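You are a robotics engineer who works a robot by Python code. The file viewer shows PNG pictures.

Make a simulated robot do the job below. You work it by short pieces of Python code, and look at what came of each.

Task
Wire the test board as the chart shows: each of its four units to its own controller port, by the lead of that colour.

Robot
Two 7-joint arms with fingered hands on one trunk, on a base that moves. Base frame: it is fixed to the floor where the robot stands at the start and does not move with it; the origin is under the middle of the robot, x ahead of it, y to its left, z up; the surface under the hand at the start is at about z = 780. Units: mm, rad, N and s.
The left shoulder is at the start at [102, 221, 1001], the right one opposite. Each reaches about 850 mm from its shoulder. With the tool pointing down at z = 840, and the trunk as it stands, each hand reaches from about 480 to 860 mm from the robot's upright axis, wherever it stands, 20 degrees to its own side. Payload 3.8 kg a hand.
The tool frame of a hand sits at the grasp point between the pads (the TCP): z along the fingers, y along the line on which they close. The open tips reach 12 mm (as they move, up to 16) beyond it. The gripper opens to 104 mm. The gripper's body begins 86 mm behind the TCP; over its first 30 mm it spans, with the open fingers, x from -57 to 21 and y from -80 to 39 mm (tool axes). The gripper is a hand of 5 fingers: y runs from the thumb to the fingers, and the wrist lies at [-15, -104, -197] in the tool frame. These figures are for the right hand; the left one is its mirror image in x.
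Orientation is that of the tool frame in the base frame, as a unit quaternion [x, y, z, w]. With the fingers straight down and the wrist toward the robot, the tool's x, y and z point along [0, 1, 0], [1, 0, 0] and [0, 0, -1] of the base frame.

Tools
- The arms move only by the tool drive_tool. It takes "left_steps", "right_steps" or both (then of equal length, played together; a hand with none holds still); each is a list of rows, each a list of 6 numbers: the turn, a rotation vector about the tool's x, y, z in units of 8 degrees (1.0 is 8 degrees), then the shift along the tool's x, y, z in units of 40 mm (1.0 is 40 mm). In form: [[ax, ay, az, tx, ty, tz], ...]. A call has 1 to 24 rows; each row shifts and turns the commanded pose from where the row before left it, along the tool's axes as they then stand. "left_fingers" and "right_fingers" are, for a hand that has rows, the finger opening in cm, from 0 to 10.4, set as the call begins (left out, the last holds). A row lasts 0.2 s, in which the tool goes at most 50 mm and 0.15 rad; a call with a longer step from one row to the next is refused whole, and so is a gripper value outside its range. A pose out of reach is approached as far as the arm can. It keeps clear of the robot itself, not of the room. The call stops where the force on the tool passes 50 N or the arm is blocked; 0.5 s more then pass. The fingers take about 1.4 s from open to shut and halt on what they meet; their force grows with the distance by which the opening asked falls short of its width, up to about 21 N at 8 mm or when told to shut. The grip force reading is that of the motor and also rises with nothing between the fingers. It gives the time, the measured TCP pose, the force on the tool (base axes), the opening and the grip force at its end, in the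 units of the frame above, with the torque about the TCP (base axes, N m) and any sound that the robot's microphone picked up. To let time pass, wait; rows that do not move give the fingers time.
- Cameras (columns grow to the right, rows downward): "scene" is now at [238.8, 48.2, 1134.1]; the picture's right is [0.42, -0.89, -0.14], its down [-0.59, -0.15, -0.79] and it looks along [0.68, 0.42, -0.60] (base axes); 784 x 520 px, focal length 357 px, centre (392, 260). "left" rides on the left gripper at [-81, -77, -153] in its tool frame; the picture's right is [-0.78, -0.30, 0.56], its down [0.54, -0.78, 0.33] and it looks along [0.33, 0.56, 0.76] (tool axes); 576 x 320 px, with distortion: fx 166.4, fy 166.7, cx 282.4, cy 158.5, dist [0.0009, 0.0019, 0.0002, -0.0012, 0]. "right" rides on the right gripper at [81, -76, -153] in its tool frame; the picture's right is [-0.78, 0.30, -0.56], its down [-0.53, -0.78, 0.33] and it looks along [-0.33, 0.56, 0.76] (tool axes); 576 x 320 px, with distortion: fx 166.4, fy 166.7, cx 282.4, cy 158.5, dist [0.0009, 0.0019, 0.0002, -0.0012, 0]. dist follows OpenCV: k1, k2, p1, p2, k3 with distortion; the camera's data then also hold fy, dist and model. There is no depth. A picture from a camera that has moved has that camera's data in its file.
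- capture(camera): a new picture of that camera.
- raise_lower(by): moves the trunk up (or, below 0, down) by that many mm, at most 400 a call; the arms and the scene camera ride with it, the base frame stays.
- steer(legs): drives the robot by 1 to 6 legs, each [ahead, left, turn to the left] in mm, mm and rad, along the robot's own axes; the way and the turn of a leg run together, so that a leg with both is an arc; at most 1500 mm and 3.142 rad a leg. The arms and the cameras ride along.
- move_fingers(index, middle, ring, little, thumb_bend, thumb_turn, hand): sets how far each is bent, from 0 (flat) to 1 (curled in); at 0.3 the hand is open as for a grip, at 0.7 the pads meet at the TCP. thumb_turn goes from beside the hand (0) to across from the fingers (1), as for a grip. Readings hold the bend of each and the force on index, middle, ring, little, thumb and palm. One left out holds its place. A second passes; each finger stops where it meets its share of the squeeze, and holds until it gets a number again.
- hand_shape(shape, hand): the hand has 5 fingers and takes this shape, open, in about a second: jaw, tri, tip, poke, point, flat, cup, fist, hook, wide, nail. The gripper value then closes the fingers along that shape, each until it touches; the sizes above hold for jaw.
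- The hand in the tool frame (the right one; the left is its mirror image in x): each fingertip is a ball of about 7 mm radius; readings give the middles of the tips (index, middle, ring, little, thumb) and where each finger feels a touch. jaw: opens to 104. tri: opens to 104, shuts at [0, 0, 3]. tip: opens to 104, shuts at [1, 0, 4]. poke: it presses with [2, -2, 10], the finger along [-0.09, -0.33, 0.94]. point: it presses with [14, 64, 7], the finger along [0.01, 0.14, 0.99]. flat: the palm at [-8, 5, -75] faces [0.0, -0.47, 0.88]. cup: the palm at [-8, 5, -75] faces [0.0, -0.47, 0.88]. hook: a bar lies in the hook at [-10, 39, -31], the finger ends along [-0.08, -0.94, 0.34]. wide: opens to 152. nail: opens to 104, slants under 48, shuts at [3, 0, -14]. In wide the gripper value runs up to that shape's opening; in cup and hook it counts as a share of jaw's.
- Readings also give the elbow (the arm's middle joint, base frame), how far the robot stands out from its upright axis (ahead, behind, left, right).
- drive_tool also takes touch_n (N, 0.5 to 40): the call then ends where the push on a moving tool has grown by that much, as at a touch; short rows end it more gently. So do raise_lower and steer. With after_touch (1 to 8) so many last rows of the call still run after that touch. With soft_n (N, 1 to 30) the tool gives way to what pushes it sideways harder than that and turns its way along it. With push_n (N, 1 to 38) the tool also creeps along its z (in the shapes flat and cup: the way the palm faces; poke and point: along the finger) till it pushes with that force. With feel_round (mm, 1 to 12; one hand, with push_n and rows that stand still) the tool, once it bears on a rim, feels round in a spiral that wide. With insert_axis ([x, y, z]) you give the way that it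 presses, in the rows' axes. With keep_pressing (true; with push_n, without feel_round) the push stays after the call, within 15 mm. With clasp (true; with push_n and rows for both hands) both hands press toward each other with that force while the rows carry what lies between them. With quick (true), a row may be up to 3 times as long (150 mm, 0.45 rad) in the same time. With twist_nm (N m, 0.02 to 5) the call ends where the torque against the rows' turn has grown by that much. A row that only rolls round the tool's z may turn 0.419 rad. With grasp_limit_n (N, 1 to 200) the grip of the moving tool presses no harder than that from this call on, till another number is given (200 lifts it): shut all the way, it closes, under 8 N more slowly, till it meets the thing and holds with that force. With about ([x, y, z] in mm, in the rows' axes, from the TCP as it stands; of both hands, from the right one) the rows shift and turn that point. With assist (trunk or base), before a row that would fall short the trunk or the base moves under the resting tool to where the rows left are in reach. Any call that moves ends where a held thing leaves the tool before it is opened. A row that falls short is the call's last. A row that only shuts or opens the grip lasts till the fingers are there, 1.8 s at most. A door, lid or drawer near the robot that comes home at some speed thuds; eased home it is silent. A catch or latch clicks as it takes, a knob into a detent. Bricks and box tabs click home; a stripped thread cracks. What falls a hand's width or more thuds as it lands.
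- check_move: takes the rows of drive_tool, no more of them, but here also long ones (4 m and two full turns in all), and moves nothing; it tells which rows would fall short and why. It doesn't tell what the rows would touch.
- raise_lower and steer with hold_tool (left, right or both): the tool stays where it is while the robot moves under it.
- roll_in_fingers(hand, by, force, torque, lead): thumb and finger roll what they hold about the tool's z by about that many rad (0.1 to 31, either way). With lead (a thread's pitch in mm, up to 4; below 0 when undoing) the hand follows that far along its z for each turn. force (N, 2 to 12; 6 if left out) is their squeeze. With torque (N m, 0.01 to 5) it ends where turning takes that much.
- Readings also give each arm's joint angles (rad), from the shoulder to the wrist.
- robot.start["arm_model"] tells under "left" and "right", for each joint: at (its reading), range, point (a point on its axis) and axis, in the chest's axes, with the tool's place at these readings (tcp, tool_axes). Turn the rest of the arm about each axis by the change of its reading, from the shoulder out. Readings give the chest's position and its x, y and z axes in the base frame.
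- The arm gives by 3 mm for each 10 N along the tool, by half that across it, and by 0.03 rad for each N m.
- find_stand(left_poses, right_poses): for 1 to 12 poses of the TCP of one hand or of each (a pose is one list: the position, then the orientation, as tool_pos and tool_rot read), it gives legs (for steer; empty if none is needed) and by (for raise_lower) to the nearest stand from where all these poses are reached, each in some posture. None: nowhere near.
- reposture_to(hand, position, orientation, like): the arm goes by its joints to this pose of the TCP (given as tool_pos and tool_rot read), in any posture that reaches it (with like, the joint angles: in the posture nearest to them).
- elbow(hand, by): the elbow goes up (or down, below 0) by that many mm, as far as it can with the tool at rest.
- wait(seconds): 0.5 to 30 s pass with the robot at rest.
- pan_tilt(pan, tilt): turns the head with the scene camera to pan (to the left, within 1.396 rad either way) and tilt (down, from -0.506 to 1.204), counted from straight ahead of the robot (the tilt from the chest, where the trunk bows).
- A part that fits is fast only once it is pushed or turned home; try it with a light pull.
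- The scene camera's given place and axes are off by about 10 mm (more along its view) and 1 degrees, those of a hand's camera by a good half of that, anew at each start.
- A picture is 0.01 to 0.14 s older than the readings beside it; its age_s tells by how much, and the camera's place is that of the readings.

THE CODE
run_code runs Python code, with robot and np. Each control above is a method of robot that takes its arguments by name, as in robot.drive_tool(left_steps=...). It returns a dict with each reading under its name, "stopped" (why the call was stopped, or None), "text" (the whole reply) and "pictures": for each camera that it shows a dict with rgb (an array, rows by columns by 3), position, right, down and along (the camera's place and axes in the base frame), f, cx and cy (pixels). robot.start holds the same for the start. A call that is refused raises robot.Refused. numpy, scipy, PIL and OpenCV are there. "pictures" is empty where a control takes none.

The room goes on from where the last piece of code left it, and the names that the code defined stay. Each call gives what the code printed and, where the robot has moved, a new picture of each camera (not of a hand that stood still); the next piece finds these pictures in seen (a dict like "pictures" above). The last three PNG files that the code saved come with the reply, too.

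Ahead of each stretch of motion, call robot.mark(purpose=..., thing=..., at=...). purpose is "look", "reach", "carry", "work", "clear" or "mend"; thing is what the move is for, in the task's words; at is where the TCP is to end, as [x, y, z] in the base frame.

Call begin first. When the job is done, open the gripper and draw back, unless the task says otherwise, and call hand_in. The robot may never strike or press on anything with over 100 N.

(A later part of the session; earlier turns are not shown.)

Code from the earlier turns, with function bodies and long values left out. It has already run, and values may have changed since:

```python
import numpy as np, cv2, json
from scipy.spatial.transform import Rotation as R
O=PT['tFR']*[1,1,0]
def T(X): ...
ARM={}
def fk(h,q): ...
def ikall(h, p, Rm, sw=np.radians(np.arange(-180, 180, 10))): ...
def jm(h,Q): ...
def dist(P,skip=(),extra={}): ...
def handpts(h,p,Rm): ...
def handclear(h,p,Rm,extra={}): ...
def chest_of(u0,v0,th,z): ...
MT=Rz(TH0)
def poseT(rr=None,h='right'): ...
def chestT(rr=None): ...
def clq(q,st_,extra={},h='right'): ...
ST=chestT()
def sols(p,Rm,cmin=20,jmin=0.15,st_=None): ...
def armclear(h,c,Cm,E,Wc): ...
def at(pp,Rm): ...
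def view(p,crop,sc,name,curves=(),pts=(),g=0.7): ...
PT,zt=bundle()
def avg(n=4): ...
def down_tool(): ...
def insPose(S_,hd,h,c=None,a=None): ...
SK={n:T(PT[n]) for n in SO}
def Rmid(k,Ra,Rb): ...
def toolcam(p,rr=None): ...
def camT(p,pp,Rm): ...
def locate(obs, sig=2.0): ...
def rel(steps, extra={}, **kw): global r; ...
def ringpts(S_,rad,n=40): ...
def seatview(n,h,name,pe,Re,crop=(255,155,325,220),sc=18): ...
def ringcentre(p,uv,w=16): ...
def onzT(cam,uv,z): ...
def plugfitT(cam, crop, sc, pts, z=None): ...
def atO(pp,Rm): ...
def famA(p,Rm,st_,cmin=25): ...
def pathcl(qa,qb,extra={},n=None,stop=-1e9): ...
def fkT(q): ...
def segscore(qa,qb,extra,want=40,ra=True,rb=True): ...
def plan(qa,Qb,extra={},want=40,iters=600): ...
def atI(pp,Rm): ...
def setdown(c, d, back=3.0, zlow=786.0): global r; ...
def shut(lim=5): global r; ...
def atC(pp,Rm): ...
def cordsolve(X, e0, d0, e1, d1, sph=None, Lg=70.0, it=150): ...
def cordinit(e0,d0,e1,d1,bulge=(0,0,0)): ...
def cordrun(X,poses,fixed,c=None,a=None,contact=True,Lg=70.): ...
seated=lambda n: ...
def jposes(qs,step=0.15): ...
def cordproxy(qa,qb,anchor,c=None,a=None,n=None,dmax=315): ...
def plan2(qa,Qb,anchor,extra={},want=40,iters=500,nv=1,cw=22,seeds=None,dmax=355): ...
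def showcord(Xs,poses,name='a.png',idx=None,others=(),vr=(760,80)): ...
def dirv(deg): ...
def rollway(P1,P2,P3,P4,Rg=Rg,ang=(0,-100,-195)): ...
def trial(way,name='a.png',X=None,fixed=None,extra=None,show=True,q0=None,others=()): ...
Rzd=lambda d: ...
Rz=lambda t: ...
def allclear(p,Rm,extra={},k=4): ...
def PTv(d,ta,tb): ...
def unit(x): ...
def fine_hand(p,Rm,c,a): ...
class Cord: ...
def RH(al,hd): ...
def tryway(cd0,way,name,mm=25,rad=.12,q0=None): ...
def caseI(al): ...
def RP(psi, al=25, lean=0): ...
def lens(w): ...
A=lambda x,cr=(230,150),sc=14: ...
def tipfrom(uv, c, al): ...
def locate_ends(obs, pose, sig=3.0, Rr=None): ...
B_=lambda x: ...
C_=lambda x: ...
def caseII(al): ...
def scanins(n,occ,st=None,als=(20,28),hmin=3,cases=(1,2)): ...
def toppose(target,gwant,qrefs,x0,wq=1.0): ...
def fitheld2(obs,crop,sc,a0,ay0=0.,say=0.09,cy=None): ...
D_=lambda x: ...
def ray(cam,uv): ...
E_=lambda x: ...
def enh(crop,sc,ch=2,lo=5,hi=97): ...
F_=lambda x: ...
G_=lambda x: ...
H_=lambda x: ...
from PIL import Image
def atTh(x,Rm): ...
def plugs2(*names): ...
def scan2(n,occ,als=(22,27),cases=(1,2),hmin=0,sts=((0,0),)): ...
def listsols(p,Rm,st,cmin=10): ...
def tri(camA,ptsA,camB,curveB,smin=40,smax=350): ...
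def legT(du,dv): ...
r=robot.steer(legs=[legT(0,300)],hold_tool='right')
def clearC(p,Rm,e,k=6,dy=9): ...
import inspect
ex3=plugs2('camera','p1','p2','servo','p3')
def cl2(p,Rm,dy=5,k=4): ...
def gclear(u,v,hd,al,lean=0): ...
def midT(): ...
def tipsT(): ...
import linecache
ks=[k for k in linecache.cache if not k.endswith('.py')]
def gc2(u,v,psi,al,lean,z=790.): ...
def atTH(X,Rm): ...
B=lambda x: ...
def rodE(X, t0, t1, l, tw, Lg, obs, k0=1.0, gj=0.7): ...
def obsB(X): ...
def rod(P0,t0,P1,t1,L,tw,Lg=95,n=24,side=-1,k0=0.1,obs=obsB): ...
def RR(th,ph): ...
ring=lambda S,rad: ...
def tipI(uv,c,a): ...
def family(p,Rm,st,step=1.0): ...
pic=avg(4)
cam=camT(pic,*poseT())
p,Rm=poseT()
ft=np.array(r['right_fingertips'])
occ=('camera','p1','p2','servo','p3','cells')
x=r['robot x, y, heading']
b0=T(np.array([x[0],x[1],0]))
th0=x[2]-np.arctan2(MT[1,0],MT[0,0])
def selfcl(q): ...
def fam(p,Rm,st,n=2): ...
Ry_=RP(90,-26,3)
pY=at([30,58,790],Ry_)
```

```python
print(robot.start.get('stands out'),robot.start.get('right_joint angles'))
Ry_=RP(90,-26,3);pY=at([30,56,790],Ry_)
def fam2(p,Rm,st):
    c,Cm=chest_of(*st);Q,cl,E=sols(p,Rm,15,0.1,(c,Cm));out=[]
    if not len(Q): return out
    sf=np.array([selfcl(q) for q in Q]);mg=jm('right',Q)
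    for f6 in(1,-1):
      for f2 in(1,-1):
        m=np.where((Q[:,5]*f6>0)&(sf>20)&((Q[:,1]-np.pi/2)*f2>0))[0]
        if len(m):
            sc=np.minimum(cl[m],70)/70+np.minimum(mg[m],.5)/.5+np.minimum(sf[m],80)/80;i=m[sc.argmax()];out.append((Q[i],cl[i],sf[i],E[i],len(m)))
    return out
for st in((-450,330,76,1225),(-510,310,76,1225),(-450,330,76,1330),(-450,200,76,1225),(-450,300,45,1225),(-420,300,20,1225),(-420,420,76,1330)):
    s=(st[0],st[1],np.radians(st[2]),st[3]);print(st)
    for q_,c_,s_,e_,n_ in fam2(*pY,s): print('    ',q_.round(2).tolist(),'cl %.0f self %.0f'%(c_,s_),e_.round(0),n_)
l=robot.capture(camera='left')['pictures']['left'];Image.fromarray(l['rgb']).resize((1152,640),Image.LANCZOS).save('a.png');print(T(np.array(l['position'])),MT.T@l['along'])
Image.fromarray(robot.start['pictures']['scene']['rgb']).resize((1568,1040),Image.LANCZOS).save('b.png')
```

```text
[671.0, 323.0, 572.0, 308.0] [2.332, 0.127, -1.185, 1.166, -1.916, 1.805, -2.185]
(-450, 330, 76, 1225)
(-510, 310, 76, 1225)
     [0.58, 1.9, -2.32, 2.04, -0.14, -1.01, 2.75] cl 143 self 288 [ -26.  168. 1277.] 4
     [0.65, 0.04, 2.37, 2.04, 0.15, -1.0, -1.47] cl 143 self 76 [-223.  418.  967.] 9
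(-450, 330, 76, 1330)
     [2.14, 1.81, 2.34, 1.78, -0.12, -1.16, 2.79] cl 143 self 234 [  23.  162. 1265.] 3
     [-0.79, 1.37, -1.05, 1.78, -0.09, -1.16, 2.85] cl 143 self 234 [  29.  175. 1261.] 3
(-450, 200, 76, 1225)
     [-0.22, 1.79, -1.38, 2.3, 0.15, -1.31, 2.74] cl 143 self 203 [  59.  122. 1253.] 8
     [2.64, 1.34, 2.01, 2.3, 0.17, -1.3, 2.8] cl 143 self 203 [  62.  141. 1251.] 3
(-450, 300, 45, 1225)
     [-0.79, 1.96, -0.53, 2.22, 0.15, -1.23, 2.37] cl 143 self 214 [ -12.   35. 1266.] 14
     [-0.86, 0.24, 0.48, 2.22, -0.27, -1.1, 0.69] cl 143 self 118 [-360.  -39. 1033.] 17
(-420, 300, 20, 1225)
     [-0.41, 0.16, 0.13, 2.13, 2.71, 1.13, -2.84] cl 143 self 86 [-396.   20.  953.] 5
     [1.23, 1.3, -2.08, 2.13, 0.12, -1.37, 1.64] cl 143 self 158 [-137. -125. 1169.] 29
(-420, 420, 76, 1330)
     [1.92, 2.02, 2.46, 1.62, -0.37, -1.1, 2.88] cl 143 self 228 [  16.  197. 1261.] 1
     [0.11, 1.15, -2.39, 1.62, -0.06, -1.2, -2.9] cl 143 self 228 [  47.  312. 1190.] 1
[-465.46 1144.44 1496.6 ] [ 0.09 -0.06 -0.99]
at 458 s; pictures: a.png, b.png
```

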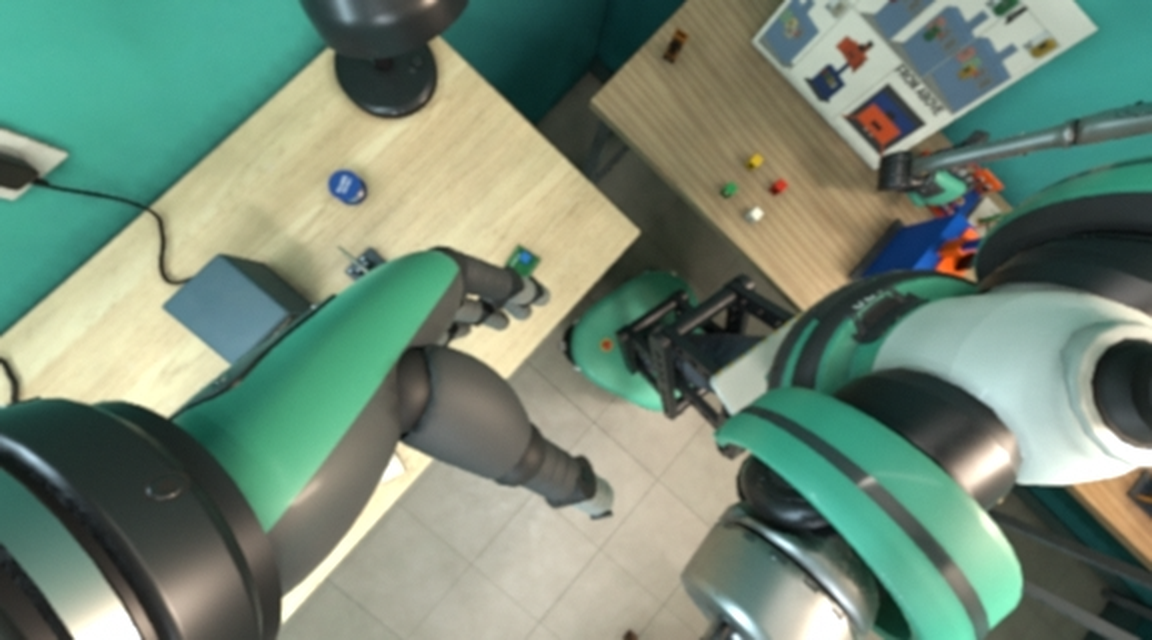

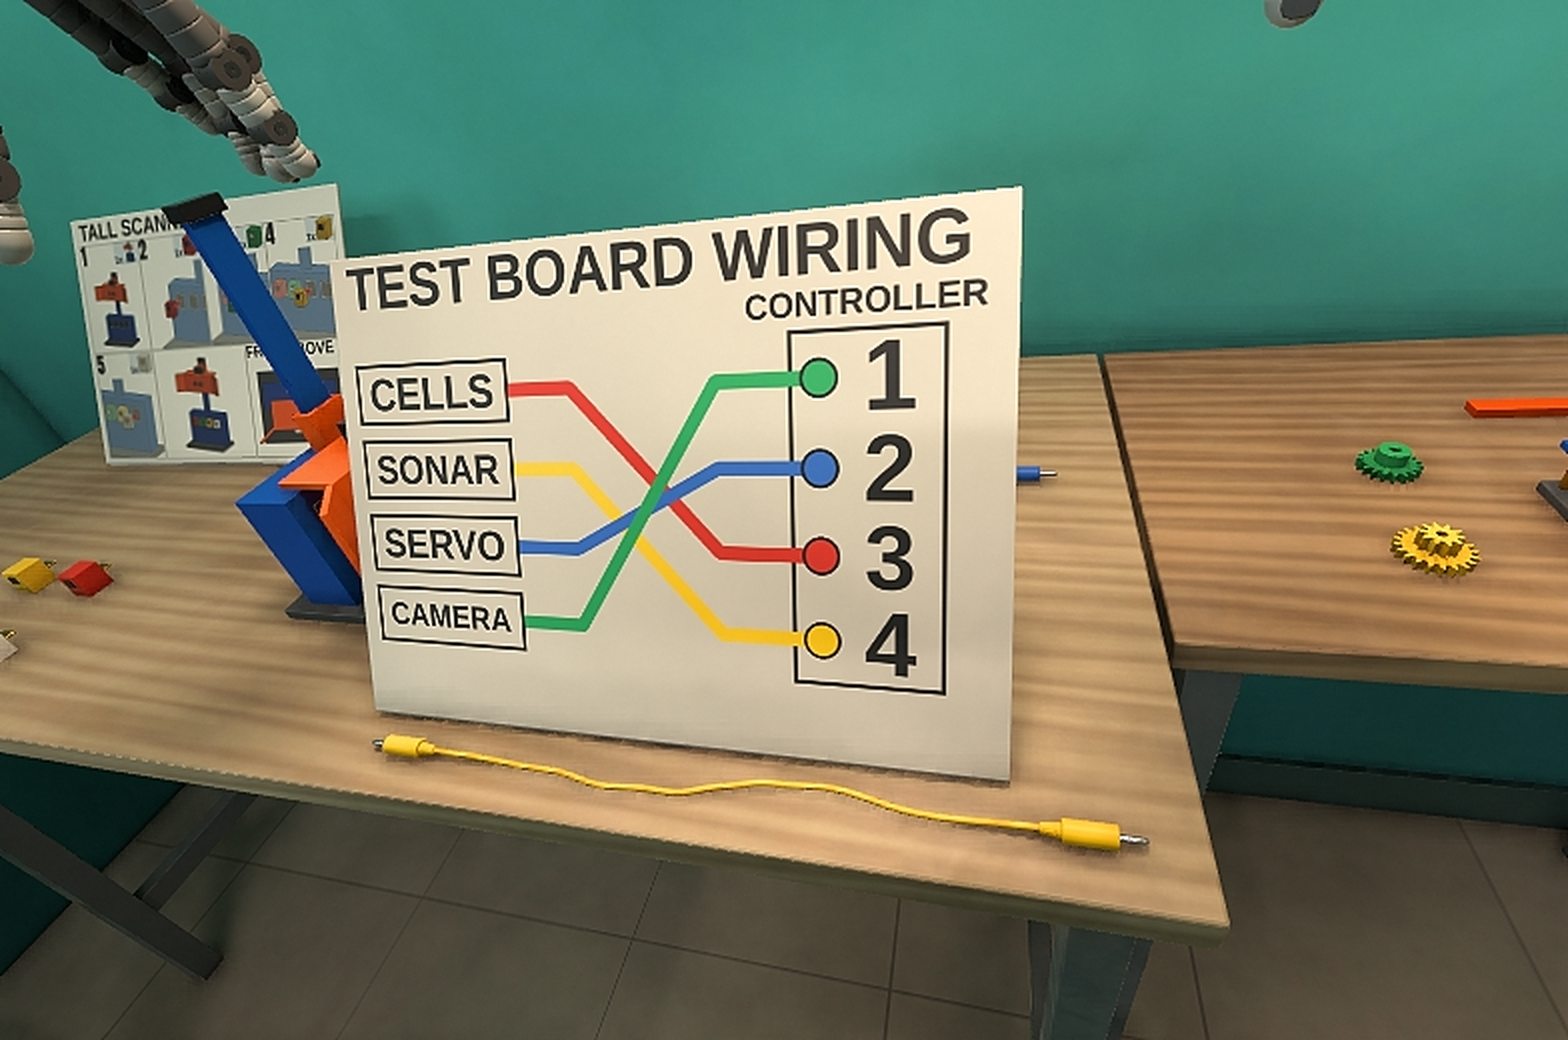

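```python
ex4=plugs2('camera','p1','p2','servo','p3','cells')
c1,a1=caseI(26);c1=np.array([1.0,-1.5,-11.3])
def pdir(hd,el): return np.array([np.cos(np.radians(hd))*np.cos(np.radians(el)),np.sin(np.radians(hd))*np.cos(np.radians(el)),np.sin(np.radians(el))])
def stR(s): return chest_of(s[0],s[1],np.radians(s[2]),s[3])
RG=ARM['right']['rng']
def knotres(q,kn,ex):
    c,Cm=kn['cs'];pp,Rr_,pts,_=fk('right',q);p=c+Cm@pp;Rm=Cm@Rr_
    res=list((p+Rm@c1-kn['P'])/kn.get('sp',8.))
    if 'R' in kn: res+=list(R.from_matrix(Rm@kn['R'].T).as_rotvec()/0.005)
    else: res+=list((Rm@a1-kn['a'])/kn.get('sa',0.12))
    res+=list(np.maximum(0,0.42-np.minimum(q-RG[:,0],RG[:,1]-q))/0.06)
    a,_=armclear('right',c,Cm,pts[3][None],pts[5]);res.append(max(0,kn.get('wa',70)-a[0])/8)
    P,rad=handpts('right',p,Rm);D=dist(P,extra=ex);m=np.min(list(D.values()),0)-rad;res+=list(np.maximum(0,kn.get('wh',40)-m)/8)
    res.append(max(0,60-selfcl(q))/8)
    return np.array(res)
def optpath(K,Q0,ex,ws=0.35,it=60):
    for kn in K: kn['cs']=stR(kn['st'])
    n=len(K);Q=np.array(Q0,float);W_=np.array([1,1,1,1,.7,.9,.6])
    def allres(Q): return [knotres(Q[i],K[i],ex) for i in range(n)]
    D1=np.kron(np.diff(np.eye(n),axis=0),np.diag(W_))/ws;lam=1.
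    cost=lambda Q,rs:sum((x**2).sum() for x in rs)+((D1@Q.ravel())**2).sum()
    rs=allres(Q);C0=cost(Q,rs)
    for _ in range(it):
        H=D1.T@D1;g=H@Q.ravel();H=H.copy()
        for i in range(n):
            J=np.array([(knotres(Q[i]+1e-5*e,K[i],ex)-rs[i])/1e-5 for e in np.eye(7)]).T
            H[7*i:7*i+7,7*i:7*i+7]+=J.T@J;g[7*i:7*i+7]+=J.T@rs[i]
        for _2 in range(12):
            Qn=Q-np.linalg.solve(H+lam*np.eye(7*n),g).reshape(n,7);rn=allres(Qn);Cn=cost(Qn,rn)
            if Cn<C0: break
            lam*=4
        if Cn>=C0: break
        done=C0-Cn<1e-3*C0 and lam<5;Q,rs,C0=Qn,rn,Cn;lam=max(lam/3,.05)
        if done: break
    return Q,C0
def showpath(K,Q,ex):
    for kn,q in zip(K,Q):
        c,Cm=kn['cs'];pp,Rr_,pts,_=fk('right',q);p=c+Cm@pp;Rm=Cm@Rr_;a,h_,E=clq(q,kn['cs'],ex)
        print(kn['st'],(p+Rm@c1).round(0).tolist(),'pin',(Rm@a1).round(2).tolist(),'z',Rm[:,2].round(2).tolist(),'q',q.round(2).tolist(),'E',E.round(0).tolist(),'arm %.0f hand %.0f %s self %.0f'%(a,h_[0],h_[1],selfcl(q)))
S1=(-450,300,50,1225);S2=(-203,750,76,1225)
pH,RH=insPose(SK['sonar'],158,26,c1,a1)
K=[dict(st=S1,P=np.array([30,54,788.]),R=Ry_,sp=.5,wh=-99),
   dict(st=S1,P=np.array([28,52,850.]),a=pdir(-90,15),wh=10),dict(st=S1,P=np.array([25,48,950.]),a=pdir(-90,45)),dict(st=S1,P=np.array([22,42,1100.]),a=pdir(-90,70)),dict(st=S1,P=np.array([25,35,1250.]),a=pdir(-90,88)),
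   dict(st=(-350,310,55,1225),P=np.array([170,30,1250.]),a=pdir(0,90),sa=.2),dict(st=(-250,330,62,1225),P=np.array([300,40,1250.]),a=pdir(0,90),sa=.2),
   dict(st=(-203,560,76,1225),P=np.array([325,190,1235.]),a=pdir(90,88),sa=.2),
   dict(st=S2,P=np.array([335,330,1140.]),a=pdir(90,75),sa=.25,sp=20),dict(st=S2,P=np.array([350,420,1050.]),a=pdir(85,55),sa=.3,sp=20),dict(st=S2,P=np.array([370,500,980.]),a=pdir(80,25),sa=.3,sp=20),
   dict(st=S2,P=np.array([395,570,940.]),a=pdir(75,-20),sa=.3,sp=15),dict(st=S2,P=np.array([418,598,905.]),a=pdir(75,-62),sa=.2,wh=25),dict(st=S2,P=pH+RH@c1,R=RH,sp=.5,wh=-99,wa=55)]
qg=np.array([-0.79,1.96,-0.53,2.22,0.15,-1.23,2.4])
import time
for name,qe in(('B',[-0.6,1.75,-0.7,1.8,0.95,-1.4,-1.85]),('A',[-0.6,1.75,-0.7,1.8,-2.2,1.4,1.3])):
    t0=time.time();Q0=qg+np.linspace(0,1,len(K))[:,None]*(np.array(qe)-qg);Q,C0=optpath(K,Q0,ex4);print(name,C0,time.time()-t0);showpath(K,Q,ex4);globals()['Q'+name]=Q
```

```text
B 543.9548200271272 3.46490478515625
(-450, 300, 50, 1225) [30.0, 54.0, 788.0] pin [-0.0, -1.0, 0.0] z [0.05, -0.44, -0.9] q [-0.39, 1.85, -0.95, 2.24, 0.07, -1.24, 2.34] E [-13.0, 29.0, 1265.0] arm 144 hand 1 table self 224
(-450, 300, 50, 1225) [29.0, 52.0, 848.0] pin [-0.04, -0.93, 0.37] z [-0.44, -0.68, -0.58] q [-0.24, 1.96, -0.73, 2.14, 1.06, -1.24, 1.43] E [-15.0, 42.0, 1304.0] arm 80 hand 9 chart self 273
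(-450, 300, 50, 1225) [25.0, 47.0, 951.0] pin [-0.01, -0.77, 0.64] z [-0.58, -0.77, -0.25] q [-0.27, 2.09, -0.55, 2.1, 1.42, -1.59, 1.15] E [-16.0, 67.0, 1339.0] arm 70 hand 46 chart self 290
(-450, 300, 50, 1225) [26.0, 37.0, 1088.0] pin [0.04, -0.63, 0.77] z [-0.67, -0.74, -0.01] q [-0.09, 2.37, -0.61, 2.11, 1.67, -1.8, 0.84] E [-58.0, 86.0, 1413.0] arm 114 hand 105 chart self 261
(-450, 300, 50, 1225) [47.0, 34.0, 1233.0] pin [0.19, -0.57, 0.8] z [-0.53, -0.84, 0.07] q [0.25, 2.55, -0.58, 2.14, 1.53, -1.99, 0.39] E [-135.0, 57.0, 1456.0] arm 225 hand 185 chart self 235
(-350, 310, 55, 1225) [177.0, 35.0, 1259.0] pin [0.75, -0.16, 0.64] z [0.49, 0.81, 0.31] q [0.12, 0.55, 1.88, 1.61, 2.5, -1.71, -1.42] E [-4.0, 111.0, 987.0] arm 90 hand 161 chart self 212
(-250, 330, 62, 1225) [308.0, 24.0, 1240.0] pin [0.22, -0.25, 0.94] z [-0.78, -0.2, 0.59] q [-0.75, 2.43, -1.16, 1.42, 2.04, -1.83, -0.02] E [221.0, 294.0, 1353.0] arm 94 hand 94 wall self 250
(-203, 560, 76, 1225) [325.0, 191.0, 1235.0] pin [0.05, 0.09, 0.99] z [-0.83, -0.22, 0.5] q [-0.57, 2.15, -1.66, 1.53, 1.9, -1.54, 0.48] E [292.0, 550.0, 1332.0] arm 94 hand 94 wall self 297
(-203, 750, 76, 1225) [334.0, 335.0, 1143.0] pin [0.06, 0.1, 0.99] z [-0.71, -0.45, 0.53] q [-0.38, 1.97, -1.66, 1.56, 1.58, -1.51, 0.83] E [300.0, 694.0, 1300.0] arm 106 hand 100 rib2 self 317
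(-203, 750, 76, 1225) [355.0, 417.0, 1063.0] pin [0.48, -0.24, 0.84] z [-0.43, -0.71, 0.56] q [-0.12, 2.05, -1.5, 1.78, 1.39, -1.55, 0.51] E [290.0, 684.0, 1328.0] arm 80 hand 38 wingB self 309
(-203, 750, 76, 1225) [394.0, 503.0, 976.0] pin [0.85, -0.06, -0.53] z [0.46, -0.89, 0.01] q [0.18, 2.15, -1.45, 1.97, 1.41, -1.24, -1.0] E [269.0, 654.0, 1358.0] arm 80 hand 36 tower self 297
(-203, 750, 76, 1225) [403.0, 574.0, 949.0] pin [0.27, 0.3, -0.92] z [0.66, -0.58, -0.48] q [0.33, 2.17, -1.4, 2.05, 1.42, -1.27, -1.79] E [261.0, 635.0, 1360.0] arm 88 hand 35 wingB self 294
(-203, 750, 76, 1225) [418.0, 599.0, 905.0] pin [0.14, 0.33, -0.93] z [0.73, -0.44, -0.52] q [0.33, 2.03, -1.41, 2.01, 1.25, -1.27, -1.84] E [281.0, 640.0, 1323.0] arm 77 hand 25 wingB self 311
(-203, 750, 76, 1225) [430.0, 605.0, 872.0] pin [-0.0, 0.0, -1.0] z [0.83, -0.34, -0.44] q [0.22, 1.77, -1.39, 1.92, 0.92, -1.56, -1.95] E [303.0, 659.0, 1251.0] arm 53 hand 20 scanbody self 318
A 2144.8668016766233 8.419974565505981
(-450, 300, 50, 1225) [30.0, 54.0, 788.0] pin [-0.0, -1.0, 0.0] z [0.05, -0.44, -0.9] q [0.48, 1.79, -1.72, 2.24, 0.02, -1.25, 2.14] E [-48.0, -18.0, 1253.0] arm 144 hand 1 table self 224
(-450, 300, 50, 1225) [29.0, 52.0, 849.0] pin [-0.03, -0.95, 0.32] z [-0.46, -0.65, -0.6] q [0.66, 1.84, -1.46, 2.14, 0.95, -1.4, 1.23] E [-54.0, -22.0, 1266.0] arm 76 hand 9 chart self 278
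(-450, 300, 50, 1225) [30.0, 41.0, 943.0] pin [0.01, -0.89, 0.46] z [-0.53, -0.73, -0.44] q [0.72, 1.96, -1.3, 2.2, 1.13, -1.68, 1.0] E [-74.0, -32.0, 1296.0] arm 88 hand 47 chart self 286
(-450, 300, 50, 1225) [40.0, 49.0, 1091.0] pin [0.11, -0.05, 0.99] z [0.94, 0.08, 0.34] q [0.68, 2.33, -2.24, 2.18, -1.91, -1.81, 1.43] E [-164.0, -56.0, 1364.0] arm 244 hand 166 table self 263
(-450, 300, 50, 1225) [54.0, 42.0, 1229.0] pin [-0.53, 0.03, 0.84] z [0.51, -0.16, 0.85] q [0.91, 2.52, -2.05, 2.26, -1.8, -1.89, 1.0] E [-225.0, -74.0, 1360.0] arm 234 hand 170 chart self 228
(-350, 310, 55, 1225) [96.0, 79.0, 1255.0] pin [-0.08, -0.45, 0.89] z [0.37, -0.93, 0.05] q [-0.34, 0.14, -2.1, 3.57, 2.53, -1.15, -0.73] E [-211.0, 93.0, 960.0] arm 210 hand 195 rib1 self 53
(-250, 330, 62, 1225) [317.0, 27.0, 1226.0] pin [0.25, 0.71, 0.66] z [0.98, 0.13, 0.16] q [-0.27, 2.6, -2.24, 2.12, 1.65, 1.88, -1.65] E [140.0, 229.0, 1453.0] arm 221 hand 153 chart self 231
(-203, 560, 76, 1225) [323.0, 188.0, 1233.0] pin [-0.59, 0.36, 0.72] z [-0.69, -0.62, 0.36] q [-0.73, 2.19, -1.52, 1.84, -1.56, 1.59, -1.43] E [292.0, 580.0, 1323.0] arm 136 hand 137 chart self 291
(-203, 750, 76, 1225) [336.0, 335.0, 1152.0] pin [0.48, -0.66, 0.57] z [-0.57, -0.52, 0.64] q [-0.74, 1.98, -1.57, 1.37, -0.86, 1.24, 2.59] E [306.0, 724.0, 1285.0] arm 83 hand 84 wall self 315
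(-203, 750, 76, 1225) [358.0, 411.0, 1053.0] pin [0.61, -0.73, 0.31] z [-0.44, -0.8, 0.4] q [-0.63, 2.12, -1.35, 1.56, -0.91, 1.12, 2.61] E [297.0, 748.0, 1316.0] arm 92 hand 85 tower self 301
(-203, 750, 76, 1225) [349.0, 584.0, 763.0] pin [0.85, -0.03, -0.52] z [0.16, -0.83, -0.54] q [-0.26, 1.81, -1.14, 1.67, -1.2, 0.58, 2.14] E [307.0, 683.0, 1259.0] arm 60 hand -14 table self 326
(-203, 750, 76, 1225) [424.0, 573.0, 939.0] pin [0.6, 0.31, -0.74] z [0.75, -0.61, -0.25] q [-0.13, 2.18, -1.18, 2.04, -1.8, 1.02, 1.87] E [277.0, 705.0, 1361.0] arm 92 hand 33 wingB self 293
(-203, 750, 76, 1225) [418.0, 598.0, 904.0] pin [0.2, 0.31, -0.93] z [0.81, -0.39, -0.43] q [-0.13, 2.06, -1.14, 2.06, -1.97, 1.14, 1.53] E [290.0, 696.0, 1332.0] arm 80 hand 25 scanbody self 306
(-203, 750, 76, 1225) [430.0, 605.0, 872.0] pin [-0.0, 0.0, -1.0] z [0.83, -0.34, -0.44] q [-0.19, 1.8, -1.04, 1.92, -2.16, 1.49, 1.24] E [307.0, 682.0, 1258.0] arm 64 hand 20 scanbody self 318
at 458 s; pictures: none, as the robot has not moved
```

```python
ROT=R.random(9000,random_state=1).as_matrix()
def moment(Rm,kn):
    a=Rm@a1;af=kn['a'];cr=np.cross(a,af);cs=np.clip(a@af,-1,1);D=np.arccos(cs);s=np.linalg.norm(cr,axis=-1)+1e-9
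    M=(2*np.sqrt(0.12*kn['W'])*np.sin(D/2)*1000/31.6+kn['W']*22*np.sin(D))
    n=cr/s[...,None];my=(n*Rm[...,:,1]).sum(-1);return M*my,M*np.sqrt(np.maximum(0,1-my**2)),D
SW=np.radians(np.arange(-180,180,12))
def selfclV(c_p,c_R,E,Wc):
    P,rad=handpts('right',c_p,c_R);lo=np.array([-160,-125,-700]);hi=np.array([150,125,420])
    f=lambda P:np.linalg.norm(np.maximum(0,np.maximum(lo-P,P-hi)),axis=-1)
    t=np.linspace(0,1,5)[None,:,None];PP_=E[:,None]+(Wc-E[:,None])*t
    return np.minimum((f(P)-rad).min(),(f(PP_)-np.array([60,45,38,38,48])).min(1))
def cands(kn,ex,nmax=900):
    c,Cm=stR(kn['st'])
    if 'R' in kn: Rs=kn['R'][None];cR=np.zeros(1)
    else:
        my,mz,D=moment(ROT,kn);cR=(my/1.6)**2+(mz/6)**2+(np.maximum(0,D-kn.get('Dm',2.2))*10)**2
        if 'ap' in kn: cR=cR+(np.arccos(np.clip(ROT@a1@kn['ap'],-1,1))/0.5)**2
        i=np.argsort(cR)[:nmax];Rs=ROT[i];cR=cR[i]
    out=[];cc=[];ro=[]
    for Rm,c_ in zip(Rs,cR):
        p=kn['P']-Rm@c1
        if 'R' not in kn and handclear('right',p,Rm,ex)[0]<kn.get('wh',35): continue
        Q,E,Wc=ikall('right',Cm.T@(p-c),Cm.T@Rm,SW if 'R' not in kn else np.radians(np.arange(-180,180,3)))
        if not len(Q): continue
        mg=jm('right',Q);ok=(mg>0.2)&(Q[:,3]>0.5)
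        if not ok.any(): continue
        Q,E,mg=Q[ok],E[ok],mg[ok];cl,_=armclear('right',c,Cm,E,Wc);sf=selfclV(Cm.T@(p-c),Cm.T@Rm,E,Wc);ok=(cl>45)&(sf>40)
        for q_,m_,l_ in zip(Q[ok],mg[ok],cl[ok]): out.append(q_);cc.append(c_+(max(0,.45-m_)/.2)**2+(max(0,80-l_)/30)**2);ro.append(Rm)
    return np.array(out),np.array(cc),np.array(ro)
CC={}
def dp(K,ex,ws=0.55):
    Cs=[]
    for kn in K:
        key=(kn['st'],tuple(kn['P']),kn.get('W'))
        if key not in CC: CC[key]=cands(kn,ex)
        Cs.append(CC[key])
    print([len(c[0]) for c in Cs])
    W_=np.array([1,1,1,1,.7,.9,.6])/ws;acc=Cs[0][1];bk=[]
    from scipy.spatial.distance import cdist
    for i in range(1,len(K)):
        D=cdist(Cs[i][0]*W_,Cs[i-1][0]*W_,'sqeuclidean');D=D+0.15*D**2+acc[None];b=D.argmin(1);acc=D.min(1)+Cs[i][1];bk.append(b)
    res=[]
    for sg in(1,-1):
        m=np.where(Cs[-1][0][:,5]*sg>0)[0]
        if not len(m): continue
        j=m[acc[m].argmin()];tot=acc[j];idx=[j]
        for b in bk[::-1]: idx.append(b[idx[-1]])
        res.append((tot,np.array([Cs[i][0][j] for i,j in enumerate(idx[::-1])])))
    return sorted(res,key=lambda x:x[0])
def mkK(S1,Sm1,Sm2,S2):
    K=[dict(st=S1,P=np.array([30,54,788.]),R=Ry_,sp=.5,wh=-99),
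   dict(st=S1,P=np.array([28,52,850.]),a=pdir(-90,30),W=.015,wh=8,Dm=.6),dict(st=S1,P=np.array([30,45,950.]),a=pdir(-90,60),W=.03,Dm=1.),dict(st=S1,P=np.array([50,35,1080.]),a=pdir(-85,78),W=.05),dict(st=S1,P=np.array([90,25,1200.]),a=pdir(-80,86),W=.09),
   dict(st=Sm1,P=np.array([200,20,1220.]),a=pdir(0,90),W=.1),dict(st=Sm2,P=np.array([310,50,1220.]),a=pdir(0,90),W=.1),
   dict(st=(S2[0],540,S2[2],S2[3]),P=np.array([325,200,1200.]),a=pdir(90,86),W=.08),
   dict(st=S2,P=np.array([335,330,1130.]),a=pdir(90,78),W=.05),dict(st=S2,P=np.array([355,420,1060.]),a=pdir(85,70),W=.04),dict(st=S2,P=np.array([380,500,1000.]),a=pdir(80,60),W=.035),
   dict(st=S2,P=np.array([400,565,950.]),a=pdir(75,50),W=.025,ap=pdir(75,-25),Dm=3),dict(st=S2,P=np.array([418,598,910.]),a=pdir(75,40),W=.02,wh=22,ap=pdir(75,-70),Dm=3),dict(st=S2,P=pH+RH@c1,R=RH,sp=.5,wh=-99,wa=55)]
    for kn in K: kn['cs']=stR(kn['st'])
    return K
def showK(K,Q,ex):
    for kn,q in zip(K,Q):
        c,Cm=kn['cs'];pp,Rr_,pts,_=fk('right',q);p=c+Cm@pp;Rm=Cm@Rr_;a,h_,E=clq(q,kn['cs'],ex);m=moment(Rm,kn) if 'a' in kn else (0,0,0)
        print(kn['st'][:3],(p+Rm@c1).round(0).astype(int).tolist(),'pin',(Rm@a1).round(1).tolist(),'z',Rm[:,2].round(1).tolist(),'M %.1f %.1f'%m[:2],'q',q.round(2).tolist(),'E',E.round(0).astype(int).tolist(),'arm %.0f hand %.0f %s'%(a,h_[0],h_[1]))
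t0=time.time()
K=mkK((-480,380,45,1225),(-400,380,55,1225),(-280,390,65,1225),S2)
res=dp(K,ex4);print(time.time()-t0)
for tot,Q in res: print(tot);showK(K,Q,ex4)
```

```text
[45, 3343, 1753, 3210, 5570, 5653, 2792, 1578, 1272, 207, 73, 878, 3459, 43]
16.260467052459717
50.18545387343693
(-480, 380, 45) [30, 54, 788] pin [-0.0, -1.0, -0.0] z [0.0, -0.4, -0.9] M 0.0 0.0 q [-0.64, -0.0, 0.83, 2.08, -0.04, -0.9, 0.14] E [-409, 108, 988] arm 144 hand 1 table
(-480, 380, 45) [28, 52, 850] pin [0.0, -0.8, 0.5] z [-0.1, -0.8, -0.5] M 0.1 0.1 q [-0.47, 0.03, 0.67, 2.13, -0.63, -1.31, -0.08] E [-374, 137, 960] arm 141 hand 15 chart
(-480, 380, 45) [30, 45, 950] pin [-0.1, -0.6, 0.8] z [-0.3, -0.9, -0.2] M -0.4 0.2 q [-0.25, 0.03, 0.66, 2.12, -1.11, -1.5, -0.24] E [-330, 180, 938] arm 127 hand 57 chart
(-480, 380, 45) [50, 35, 1080] pin [-0.2, -0.3, 0.9] z [-0.5, -0.9, 0.1] M -0.6 0.5 q [0.1, 0.09, 0.76, 2.02, -1.56, -1.45, -0.57] E [-246, 235, 934] arm 93 hand 80 rib1
(-480, 380, 45) [90, 25, 1200] pin [0.0, -0.1, 1.0] z [-0.6, -0.7, 0.4] M -0.1 0.1 q [0.48, 0.23, 0.84, 1.79, -1.89, -1.28, -0.91] E [-147, 276, 974] arm 84 hand 69 rib1
(-400, 380, 55) [200, 20, 1220] pin [0.2, -0.4, 0.9] z [-0.7, -0.7, 0.4] M -0.3 2.5 q [0.87, 0.4, 1.14, 1.58, -2.08, -1.25, -1.2] E [25, 359, 1051] arm 70 hand 66 chart
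(-280, 390, 65) [310, 50, 1220] pin [0.3, -0.8, 0.5] z [-0.7, -0.7, 0.2] M -0.1 5.2 q [1.41, 0.61, 1.35, 1.46, -2.43, -1.3, -1.48] E [200, 444, 1178] arm 70 hand 129 wall
(-203, 540, 76) [325, 200, 1200] pin [0.2, -0.9, 0.4] z [-0.8, -0.6, 0.1] M -0.4 5.3 q [1.56, 0.89, 1.43, 1.55, -2.51, -1.28, -1.56] E [297, 614, 1215] arm 69 hand 86 wall
(-203, 750, 76) [335, 330, 1130] pin [0.2, -0.8, 0.6] z [-0.7, -0.6, 0.2] M -0.4 3.6 q [1.04, 0.95, 1.87, 1.48, -2.34, -1.03, -1.33] E [294, 779, 1132] arm 73 hand 93 wall
(-203, 750, 76) [355, 420, 1060] pin [0.3, -0.6, 0.7] z [-0.7, -0.6, 0.4] M -0.1 3.0 q [0.81, 0.6, 1.94, 1.45, -2.39, -1.2, -1.02] E [237, 823, 1050] arm 76 hand 76 wall
(-203, 750, 76) [380, 500, 1000] pin [0.3, -0.6, 0.7] z [-0.7, -0.6, 0.4] M -0.4 3.0 q [0.8, 0.5, 1.89, 1.27, -2.38, -1.43, -0.87] E [218, 839, 1037] arm 51 hand 51 wall
(-203, 750, 76) [400, 565, 950] pin [-0.4, 0.8, -0.3] z [0.4, 0.4, -0.8] M -1.3 2.4 q [1.34, 0.71, 1.8, 1.88, -1.46, -1.64, 1.11] E [272, 863, 1157] arm 89 hand 41 wingB
(-203, 750, 76) [418, 598, 910] pin [0.0, 0.5, -0.8] z [0.6, -0.4, -0.7] M -1.7 2.2 q [1.3, 0.17, 1.9, 1.96, -1.64, -0.99, 2.16] E [159, 965, 1120] arm 98 hand 25 wingB
(-203, 750, 76) [430, 605, 872] pin [-0.0, 0.0, -1.0] z [0.8, -0.3, -0.4] M 0.0 0.0 q [0.99, -0.17, 2.05, 1.92, -1.92, -0.39, 2.58] E [52, 952, 1035] arm 82 hand 21 scanbody
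54.49498875149652
(-480, 380, 45) [30, 54, 788] pin [-0.0, -1.0, -0.0] z [0.0, -0.4, -0.9] M 0.0 0.0 q [-0.64, -0.0, 0.83, 2.08, -0.04, -0.9, 0.14] E [-409, 108, 988] arm 144 hand 1 table
(-480, 380, 45) [28, 52, 850] pin [0.0, -0.8, 0.5] z [-0.1, -0.8, -0.5] M 0.1 0.1 q [-0.47, 0.03, 0.67, 2.13, -0.63, -1.31, -0.08] E [-374, 137, 960] arm 141 hand 15 chart
(-480, 380, 45) [30, 45, 950] pin [-0.1, -0.6, 0.8] z [-0.3, -0.9, -0.2] M -0.4 0.2 q [-0.25, 0.03, 0.66, 2.12, -1.11, -1.5, -0.24] E [-330, 180, 938] arm 127 hand 57 chart
(-480, 380, 45) [50, 35, 1080] pin [-0.2, -0.3, 0.9] z [-0.5, -0.9, 0.1] M -0.6 0.5 q [0.1, 0.09, 0.76, 2.02, -1.56, -1.45, -0.57] E [-246, 235, 934] arm 93 hand 80 rib1
(-480, 380, 45) [90, 25, 1200] pin [0.0, -0.1, 1.0] z [-0.6, -0.7, 0.4] M -0.1 0.1 q [0.48, 0.23, 0.84, 1.79, -1.89, -1.28, -0.91] E [-147, 276, 974] arm 84 hand 69 rib1
(-400, 380, 55) [200, 20, 1220] pin [0.2, -0.4, 0.9] z [-0.7, -0.7, 0.4] M -0.3 2.5 q [0.87, 0.4, 1.14, 1.58, -2.08, -1.25, -1.2] E [25, 359, 1051] arm 70 hand 66 chart
(-280, 390, 65) [310, 50, 1220] pin [0.3, -0.8, 0.5] z [-0.7, -0.7, 0.2] M -0.1 5.2 q [1.41, 0.61, 1.35, 1.46, -2.43, -1.3, -1.48] E [200, 444, 1178] arm 70 hand 129 wall
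(-203, 540, 76) [325, 200, 1200] pin [0.2, -0.9, 0.4] z [-0.8, -0.6, 0.1] M -0.4 5.3 q [1.56, 0.89, 1.43, 1.55, -2.51, -1.28, -1.56] E [297, 614, 1215] arm 69 hand 86 wall
(-203, 750, 76) [335, 330, 1130] pin [0.2, -0.8, 0.6] z [-0.7, -0.6, 0.2] M -0.4 3.6 q [1.04, 0.95, 1.87, 1.48, -2.34, -1.03, -1.33] E [294, 779, 1132] arm 73 hand 93 wall
(-203, 750, 76) [355, 420, 1060] pin [0.3, -0.6, 0.7] z [-0.7, -0.6, 0.4] M -0.1 3.0 q [0.81, 0.6, 1.94, 1.45, -2.39, -1.2, -1.02] E [237, 823, 1050] arm 76 hand 76 wall
(-203, 750, 76) [380, 500, 1000] pin [0.3, -0.6, 0.7] z [-0.7, -0.6, 0.4] M -0.4 3.0 q [0.94, 0.55, 1.98, 1.27, -2.57, -1.36, -0.77] E [232, 854, 1063] arm 51 hand 51 wall
(-203, 750, 76) [400, 565, 950] pin [-0.4, 0.8, -0.3] z [0.4, 0.4, -0.8] M -1.3 2.4 q [1.58, 0.75, 1.75, 1.88, -1.59, -1.48, 1.11] E [280, 863, 1205] arm 102 hand 41 wingB
(-203, 750, 76) [418, 598, 910] pin [-0.4, 0.4, -0.8] z [0.5, -0.0, -0.9] M -1.2 2.7 q [1.5, 0.24, 1.98, 2.1, -1.43, -0.7, 1.24] E [178, 970, 1172] arm 71 hand 31 wingB
(-203, 750, 76) [430, 605, 872] pin [-0.0, 0.0, -1.0] z [0.8, -0.3, -0.4] M 0.0 0.0 q [1.38, 0.13, 2.36, 1.92, -0.65, 0.22, 0.98] E [142, 979, 1130] arm 82 hand 21 scanbody
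at 458 s; pictures: none, as the robot has not moved
```

```python
def mkD(S1,Sm,S2,e1=(130,15,860),e2=(330,200,945)):
    d1=np.array([Sm[0]-S1[0],Sm[1]-S1[1],0.]);d2=np.array([S2[0]-Sm[0],S2[1]-Sm[1],0.]);e1=np.array(e1,float);e2=np.array(e2,float)
    K=[dict(st=S1,P=np.array([30,54,788.]),R=Ry_,sp=.5,wh=-99),
   dict(st=S1,P=np.array([35,35,830.]),a=pdir(-80,18),W=.015,wh=12,Dm=.45),dict(st=S1,P=np.array([75,15,850.]),a=pdir(-50,22),W=.06,wh=15,Dm=.5),dict(st=S1,P=e1,a=pdir(-18,22),W=.1,wh=20,Dm=.5),
   dict(st=Sm,P=e1+d1,a=pdir(-10,22),W=.1,wh=25,Dm=.5),dict(st=Sm,P=np.array([385,60,885.]),a=pdir(15,28),W=.05,Dm=.7),dict(st=Sm,P=np.array([375,130,915.]),a=pdir(45,30),W=.03,Dm=.9),
   dict(st=Sm,P=e2,a=pdir(75,35),W=.03,Dm=1.1),dict(st=S2,P=e2+d2,a=pdir(80,35),W=.03,Dm=1.1),
   dict(st=S2,P=np.array([410,600,935.]),a=pdir(80,40),W=.025,ap=pdir(80,-35),Dm=3,wh=30),dict(st=S2,P=np.array([420,602,905.]),a=pdir(80,40),W=.02,wh=22,ap=pdir(80,-70),Dm=3),dict(st=S2,P=pH+RH@c1,R=RH,sp=.5,wh=-99,wa=55)]
    for kn in K: kn['cs']=stR(kn['st'])
    return K
CC={}
t0=time.time()
K=mkD((-500,330,76,1225),(-280,330,76,1225),(-203,730,76,1225))
res=dp(K,ex4);print(time.time()-t0)
for tot,Q in res: print(tot);showK(K,Q,ex4)
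```

```text
[2, 1267, 1548, 1033, 1010, 834, 898, 130, 472, 1735, 3324, 40]
10.85066556930542
99.96505256298391
(-500, 330, 76) [30, 54, 788] pin [-0.0, -1.0, -0.0] z [0.0, -0.4, -0.9] M 0.0 0.0 q [0.5, -0.05, 2.33, 2.03, 0.21, -1.01, -1.33] E [-246, 407, 948] arm 144 hand 1 table
(-500, 330, 76) [35, 35, 830] pin [-0.4, -0.9, 0.3] z [-0.6, -0.4, -0.7] M -0.5 0.9 q [0.81, 0.36, 2.16, 1.82, -1.16, -0.96, -0.76] E [-114, 439, 1016] arm 45 hand 23 chart
(-500, 330, 76) [75, 15, 850] pin [0.9, -0.2, 0.4] z [0.5, -0.8, -0.4] M 1.5 1.7 q [1.74, 1.17, 2.23, 2.02, -0.33, -1.17, 2.21] E [15, 331, 1214] arm 157 hand 19 chart
(-500, 330, 76) [130, 15, 860] pin [0.9, -0.2, 0.3] z [0.7, -0.3, -0.7] M -0.1 0.6 q [1.86, 1.46, 1.98, 1.62, -0.89, -1.51, 2.64] E [9, 246, 1212] arm 159 hand 21 chart
(-280, 330, 76) [350, 15, 860] pin [0.9, 0.4, -0.0] z [0.6, -0.3, -0.7] M -0.1 3.7 q [1.98, 1.31, 1.8, 1.56, -1.36, -1.22, 2.4] E [235, 284, 1232] arm 55 hand 54 table
(-280, 330, 76) [385, 60, 885] pin [0.6, 0.8, -0.0] z [0.7, 0.0, -0.7] M -0.4 2.6 q [2.0, 1.27, 1.74, 1.44, -1.54, -1.37, 2.15] E [235, 293, 1238] arm 96 hand 80 table
(-280, 330, 76) [375, 130, 915] pin [0.1, 1.0, -0.0] z [0.5, 0.4, -0.8] M -0.5 2.1 q [2.0, 1.13, 1.72, 1.43, -1.82, -1.52, 1.78] E [234, 331, 1253] arm 135 hand 71 rib1
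(-280, 330, 76) [330, 200, 945] pin [-0.6, 0.7, 0.3] z [-0.1, 0.8, -0.6] M -0.0 2.1 q [2.22, 1.11, 1.69, 1.35, -2.24, -1.68, 1.25] E [230, 328, 1277] arm 142 hand 37 rib1
(-203, 730, 76) [407, 600, 945] pin [-0.6, 0.8, 0.1] z [0.1, 0.7, -0.7] M -0.2 2.2 q [2.0, 0.95, 1.71, 1.59, -1.98, -1.58, 1.12] E [300, 781, 1271] arm 102 hand 39 wingB
(-203, 730, 76) [410, 600, 935] pin [0.0, 1.0, -0.3] z [0.4, 0.2, -0.9] M -1.7 1.2 q [1.77, 0.65, 1.77, 1.85, -1.73, -1.42, 1.82] E [265, 867, 1245] arm 120 hand 31 wingB
(-203, 730, 76) [420, 602, 905] pin [0.0, 0.5, -0.8] z [0.6, -0.4, -0.7] M -1.9 2.0 q [1.47, 0.18, 1.96, 1.94, -1.82, -0.86, 2.27] E [164, 957, 1164] arm 93 hand 27 wingB
(-203, 730, 76) [430, 605, 872] pin [-0.0, 0.0, -1.0] z [0.8, -0.3, -0.4] M 0.0 0.0 q [1.06, -0.17, 2.08, 1.91, -2.12, -0.39, 2.73] E [54, 945, 1051] arm 82 hand 21 scanbody
103.39140485163287
(-500, 330, 76) [30, 54, 788] pin [-0.0, -1.0, -0.0] z [0.0, -0.4, -0.9] M 0.0 0.0 q [0.5, -0.05, 2.33, 2.03, 0.21, -1.01, -1.33] E [-246, 407, 948] arm 144 hand 1 table
(-500, 330, 76) [35, 35, 830] pin [-0.4, -0.9, 0.3] z [-0.6, -0.4, -0.7] M -0.5 0.9 q [0.81, 0.36, 2.16, 1.82, -1.16, -0.96, -0.76] E [-114, 439, 1016] arm 45 hand 23 chart
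(-500, 330, 76) [75, 15, 850] pin [0.9, -0.2, 0.4] z [0.5, -0.8, -0.4] M 1.5 1.7 q [1.74, 1.17, 2.23, 2.02, -0.33, -1.17, 2.21] E [15, 331, 1214] arm 157 hand 19 chart
(-500, 330, 76) [130, 15, 860] pin [0.9, -0.2, 0.3] z [0.7, -0.3, -0.7] M -0.1 0.6 q [1.86, 1.46, 1.98, 1.62, -0.89, -1.51, 2.64] E [9, 246, 1212] arm 159 hand 21 chart
(-280, 330, 76) [350, 15, 860] pin [0.9, 0.4, -0.0] z [0.6, -0.3, -0.7] M -0.1 3.7 q [1.98, 1.31, 1.8, 1.56, -1.36, -1.22, 2.4] E [235, 284, 1232] arm 55 hand 54 table
(-280, 330, 76) [385, 60, 885] pin [0.6, 0.8, -0.0] z [0.7, 0.0, -0.7] M -0.4 2.6 q [2.0, 1.27, 1.74, 1.44, -1.54, -1.37, 2.15] E [235, 293, 1238] arm 96 hand 80 table
(-280, 330, 76) [375, 130, 915] pin [0.1, 1.0, -0.0] z [0.5, 0.4, -0.8] M -0.5 2.1 q [2.0, 1.13, 1.72, 1.43, -1.82, -1.52, 1.78] E [234, 331, 1253] arm 135 hand 71 rib1
(-280, 330, 76) [330, 200, 945] pin [-0.6, 0.7, 0.3] z [-0.1, 0.8, -0.6] M -0.0 2.1 q [2.22, 1.11, 1.69, 1.35, -2.24, -1.68, 1.25] E [230, 328, 1277] arm 142 hand 37 rib1
(-203, 730, 76) [407, 600, 945] pin [-0.7, 0.7, -0.1] z [0.2, 0.7, -0.7] M 0.1 2.6 q [2.04, 0.86, 1.68, 1.79, -1.81, -1.42, 0.83] E [291, 800, 1284] arm 123 hand 43 wingB
(-203, 730, 76) [410, 600, 935] pin [-0.3, 0.8, -0.5] z [0.6, 0.3, -0.7] M -0.8 2.4 q [1.99, 0.57, 1.8, 2.14, -1.43, -0.98, 1.02] E [248, 877, 1297] arm 59 hand 33 wingB
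(-203, 730, 76) [420, 602, 905] pin [-0.2, 0.5, -0.8] z [0.7, -0.0, -0.7] M -1.0 2.6 q [1.83, 0.33, 2.13, 2.18, -1.03, -0.33, 0.97] E [198, 939, 1259] arm 46 hand 23 scanor
(-203, 730, 76) [430, 605, 872] pin [-0.0, 0.0, -1.0] z [0.8, -0.3, -0.4] M 0.0 0.0 q [1.42, 0.1, 2.36, 1.91, -0.56, 0.27, 0.89] E [136, 965, 1139] arm 82 hand 21 scanbody
at 458 s; pictures: none, as the robot has not moved
```

```python
SW3=np.radians(np.arange(-180,180,4))
def allsol(p,Rm,st,mgm=0.25,clm=45,sfm=45):
    c,Cm=stR(st);pc,Rc=Cm.T@(p-c),Cm.T@Rm;Q,E,Wc=ikall('right',pc,Rc,SW3)
    if not len(Q): return Q,[],[],[]
    mg=jm('right',Q);cl,Ew=armclear('right',c,Cm,E,Wc);sf=selfclV(pc,Rc,E,Wc);ok=(mg>mgm)&(cl>clm)&(sf>sfm)&(Q[:,3]>.5)
    return Q[ok],mg[ok],Ew[ok],sf[ok]
out=[]
for z in(1225,1370):
  for th in(15,30,45,60,76,90):
    for u in(-280,-350,-420,-490):
      for v in(150,250,350,450,550):
        Q,mg,E,sf=allsol(*pY,(u,v,th,z),0.22)
        if not len(Q): continue
        m=np.where((Q[:,5]>0)&(Q[:,4]>0))[0]
        if len(m):
            i=m[mg[m].argmax()];out.append((mg[i],(u,v,th,z),Q[i].round(2).tolist(),E[i].round(0).tolist(),round(sf[i])))
for o in sorted(out,key=lambda x:-x[0])[:45]: print('%.2f'%o[0],*o[1:])
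```

```text
0.55 (-350, 150, 45, 1370) [-0.57, 0.15, -0.14, 1.76, 2.32, 1.23, -1.98] [-249.0, -118.0, 1111.0] 49
0.53 (-350, 250, 30, 1370) [-0.58, 0.14, -0.03, 1.76, 2.33, 0.95, -2.22] [-325.0, -37.0, 1113.0] 76
0.52 (-350, 250, 15, 1370) [-0.38, 0.16, -0.21, 1.65, 2.34, 0.93, -2.36] [-348.0, -19.0, 1091.0] 53
0.51 (-420, 150, 30, 1370) [-0.22, 0.12, -0.19, 1.52, 2.35, 1.12, -2.23] [-313.0, -79.0, 1080.0] 60
0.49 (-420, 150, 45, 1370) [-0.43, 0.09, 0.04, 1.66, 2.36, 1.11, -2.17] [-302.0, -82.0, 1094.0] 63
0.49 (-490, 150, 30, 1370) [-0.03, 0.09, -0.08, 1.33, 2.38, 1.02, -2.33] [-339.0, -46.0, 1078.0] 60
0.47 (-280, 350, 15, 1370) [-0.68, 0.38, -0.12, 1.8, 2.39, 0.81, -2.18] [-327.0, 0.0, 1141.0] 77
0.46 (-420, 250, 15, 1370) [-0.18, 0.1, -0.13, 1.48, 2.4, 0.88, -2.49] [-367.0, 8.0, 1079.0] 63
0.46 (-420, 250, 30, 1370) [-0.39, 0.06, 0.12, 1.63, 2.4, 0.87, -2.43] [-360.0, 5.0, 1090.0] 57
0.46 (-490, 150, 45, 1370) [-0.25, 0.07, 0.18, 1.51, 2.4, 1.02, -2.31] [-337.0, -47.0, 1081.0] 63
0.44 (-420, 150, 60, 1370) [-0.64, 0.07, 0.19, 1.76, 2.42, 1.13, -2.02] [-275.0, -91.0, 1120.0] 62
0.43 (-490, 250, 15, 1370) [0.04, 0.09, -0.08, 1.25, 2.43, 0.83, -2.54] [-374.0, 29.0, 1080.0] 59
0.43 (-420, 250, 45, 1370) [-0.6, 0.03, 0.29, 1.73, 2.43, 0.87, -2.29] [-341.0, -8.0, 1114.0] 53
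0.42 (-490, 250, 30, 1370) [-0.17, 0.04, 0.23, 1.45, 2.44, 0.81, -2.58] [-377.0, 37.0, 1078.0] 56
0.42 (-280, 550, 30, 1225) [0.5, 1.91, -2.14, 2.05, 2.43, 1.02, -0.68] [-38.0, 107.0, 1282.0] 272
0.42 (-420, 150, 30, 1225) [-0.31, 0.09, -0.13, 2.09, 2.43, 1.39, -2.58] [-339.0, -86.0, 941.0] 57
0.41 (-420, 150, 15, 1370) [0.04, 0.18, -0.55, 1.34, 2.45, 1.15, -2.2] [-306.0, -87.0, 1080.0] 49
0.40 (-490, 150, 15, 1370) [0.22, 0.1, -0.46, 1.08, 2.46, 1.03, -2.26] [-328.0, -53.0, 1090.0] 53
0.40 (-350, 150, 60, 1370) [-0.75, 0.29, -0.12, 1.84, 2.46, 1.35, -1.7] [-167.0, -135.0, 1145.0] 73
0.40 (-350, 350, 30, 1370) [-0.71, 0.14, 0.22, 1.77, 2.46, 0.71, -2.33] [-348.0, 42.0, 1134.0] 83
0.40 (-490, 150, 60, 1370) [-0.46, 0.03, 0.4, 1.64, 2.46, 1.01, -2.24] [-327.0, -49.0, 1097.0] 56
0.39 (-280, 550, 15, 1370) [-0.75, 1.15, -0.39, 1.55, 2.47, 0.69, -1.31] [-206.0, 70.0, 1257.0] 254
0.39 (-350, 550, 76, 1225) [1.81, 2.1, 2.16, 1.53, 2.47, 1.25, 0.2] [66.0, 313.0, 1178.0] 237
0.38 (-280, 550, 60, 1225) [1.84, 1.85, 2.17, 1.78, 2.48, 1.41, -0.0] [117.0, 246.0, 1186.0] 224
0.37 (-350, 250, 45, 1370) [-0.78, 0.05, 0.14, 1.83, 2.32, 0.93, -2.07] [-301.0, -40.0, 1143.0] 55
0.37 (-280, 550, 30, 1370) [-0.69, 1.31, -0.9, 1.54, 2.49, 0.97, -0.73] [-59.0, 103.0, 1284.0] 272
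0.36 (-280, 250, 45, 1370) [-0.77, 0.65, -0.46, 1.88, 2.5, 1.39, -1.46] [-101.0, -120.0, 1181.0] 50
0.36 (-490, 550, 76, 1225) [1.82, 1.91, 2.19, 1.35, 2.5, 0.96, 0.38] [-35.0, 353.0, 1184.0] 304
0.36 (-350, 350, 15, 1370) [-0.48, 0.11, 0.1, 1.68, 2.5, 0.68, -2.61] [-375.0, 77.0, 1100.0] 73
0.36 (-490, 250, 45, 1370) [-0.38, 0.02, 0.44, 1.58, 2.5, 0.81, -2.5] [-370.0, 31.0, 1089.0] 55
0.36 (-420, 550, 76, 1225) [1.8, 1.98, 2.18, 1.47, 2.5, 1.12, 0.28] [20.0, 336.0, 1183.0] 293
0.36 (-280, 450, 15, 1370) [-0.78, 0.65, -0.05, 1.73, 2.5, 0.7, -1.98] [-303.0, 33.0, 1185.0] 159
0.36 (-280, 550, 60, 1370) [2.21, 2.19, 2.09, 1.29, 2.5, 1.15, -0.2] [40.0, 215.0, 1246.0] 224
0.35 (-280, 550, 76, 1225) [1.9, 2.21, 2.02, 1.53, 2.47, 1.4, 0.17] [108.0, 295.0, 1160.0] 182
0.35 (-280, 550, 45, 1370) [-0.8, 1.2, -1.05, 1.46, 2.51, 1.11, -0.42] [13.0, 160.0, 1268.0] 262
0.35 (-280, 550, 45, 1225) [-0.36, 1.64, -1.77, 1.95, 2.51, 1.36, -0.17] [101.0, 203.0, 1217.0] 262
0.35 (-350, 550, 45, 1225) [0.1, 1.78, -2.03, 1.91, 2.51, 1.12, -0.26] [25.0, 201.0, 1256.0] 311
0.35 (-280, 350, 30, 1370) [-0.8, 0.8, -0.38, 1.84, 2.49, 1.14, -1.55] [-171.0, -76.0, 1205.0] 99
0.34 (-490, 150, 30, 1225) [-0.11, 0.12, -0.05, 1.92, 2.52, 1.36, -2.66] [-354.0, -65.0, 931.0] 69
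0.34 (-350, 550, 60, 1370) [2.19, 2.1, 2.2, 1.27, 2.53, 1.01, -0.22] [-7.0, 222.0, 1260.0] 276
0.33 (-490, 150, 15, 1225) [0.11, 0.09, -0.32, 1.72, 2.52, 1.35, -2.67] [-357.0, -60.0, 932.0] 46
0.33 (-420, 250, 60, 1370) [-0.82, 0.04, 0.36, 1.78, 2.48, 0.9, -2.04] [-301.0, -28.0, 1153.0] 57
0.32 (-490, 550, 76, 1370) [-0.82, 0.85, -1.2, 0.73, 2.54, 0.69, 0.24] [-113.0, 317.0, 1218.0] 238
0.32 (-490, 150, 45, 1225) [-0.33, 0.02, 0.26, 2.08, 2.54, 1.31, -2.67] [-362.0, -54.0, 942.0] 50
0.32 (-350, 550, 30, 1370) [-0.8, 1.26, -0.54, 1.46, 2.54, 0.77, -0.94] [-140.0, 101.0, 1279.0] 307
at 458 s; pictures: none, as the robot has not moved
```

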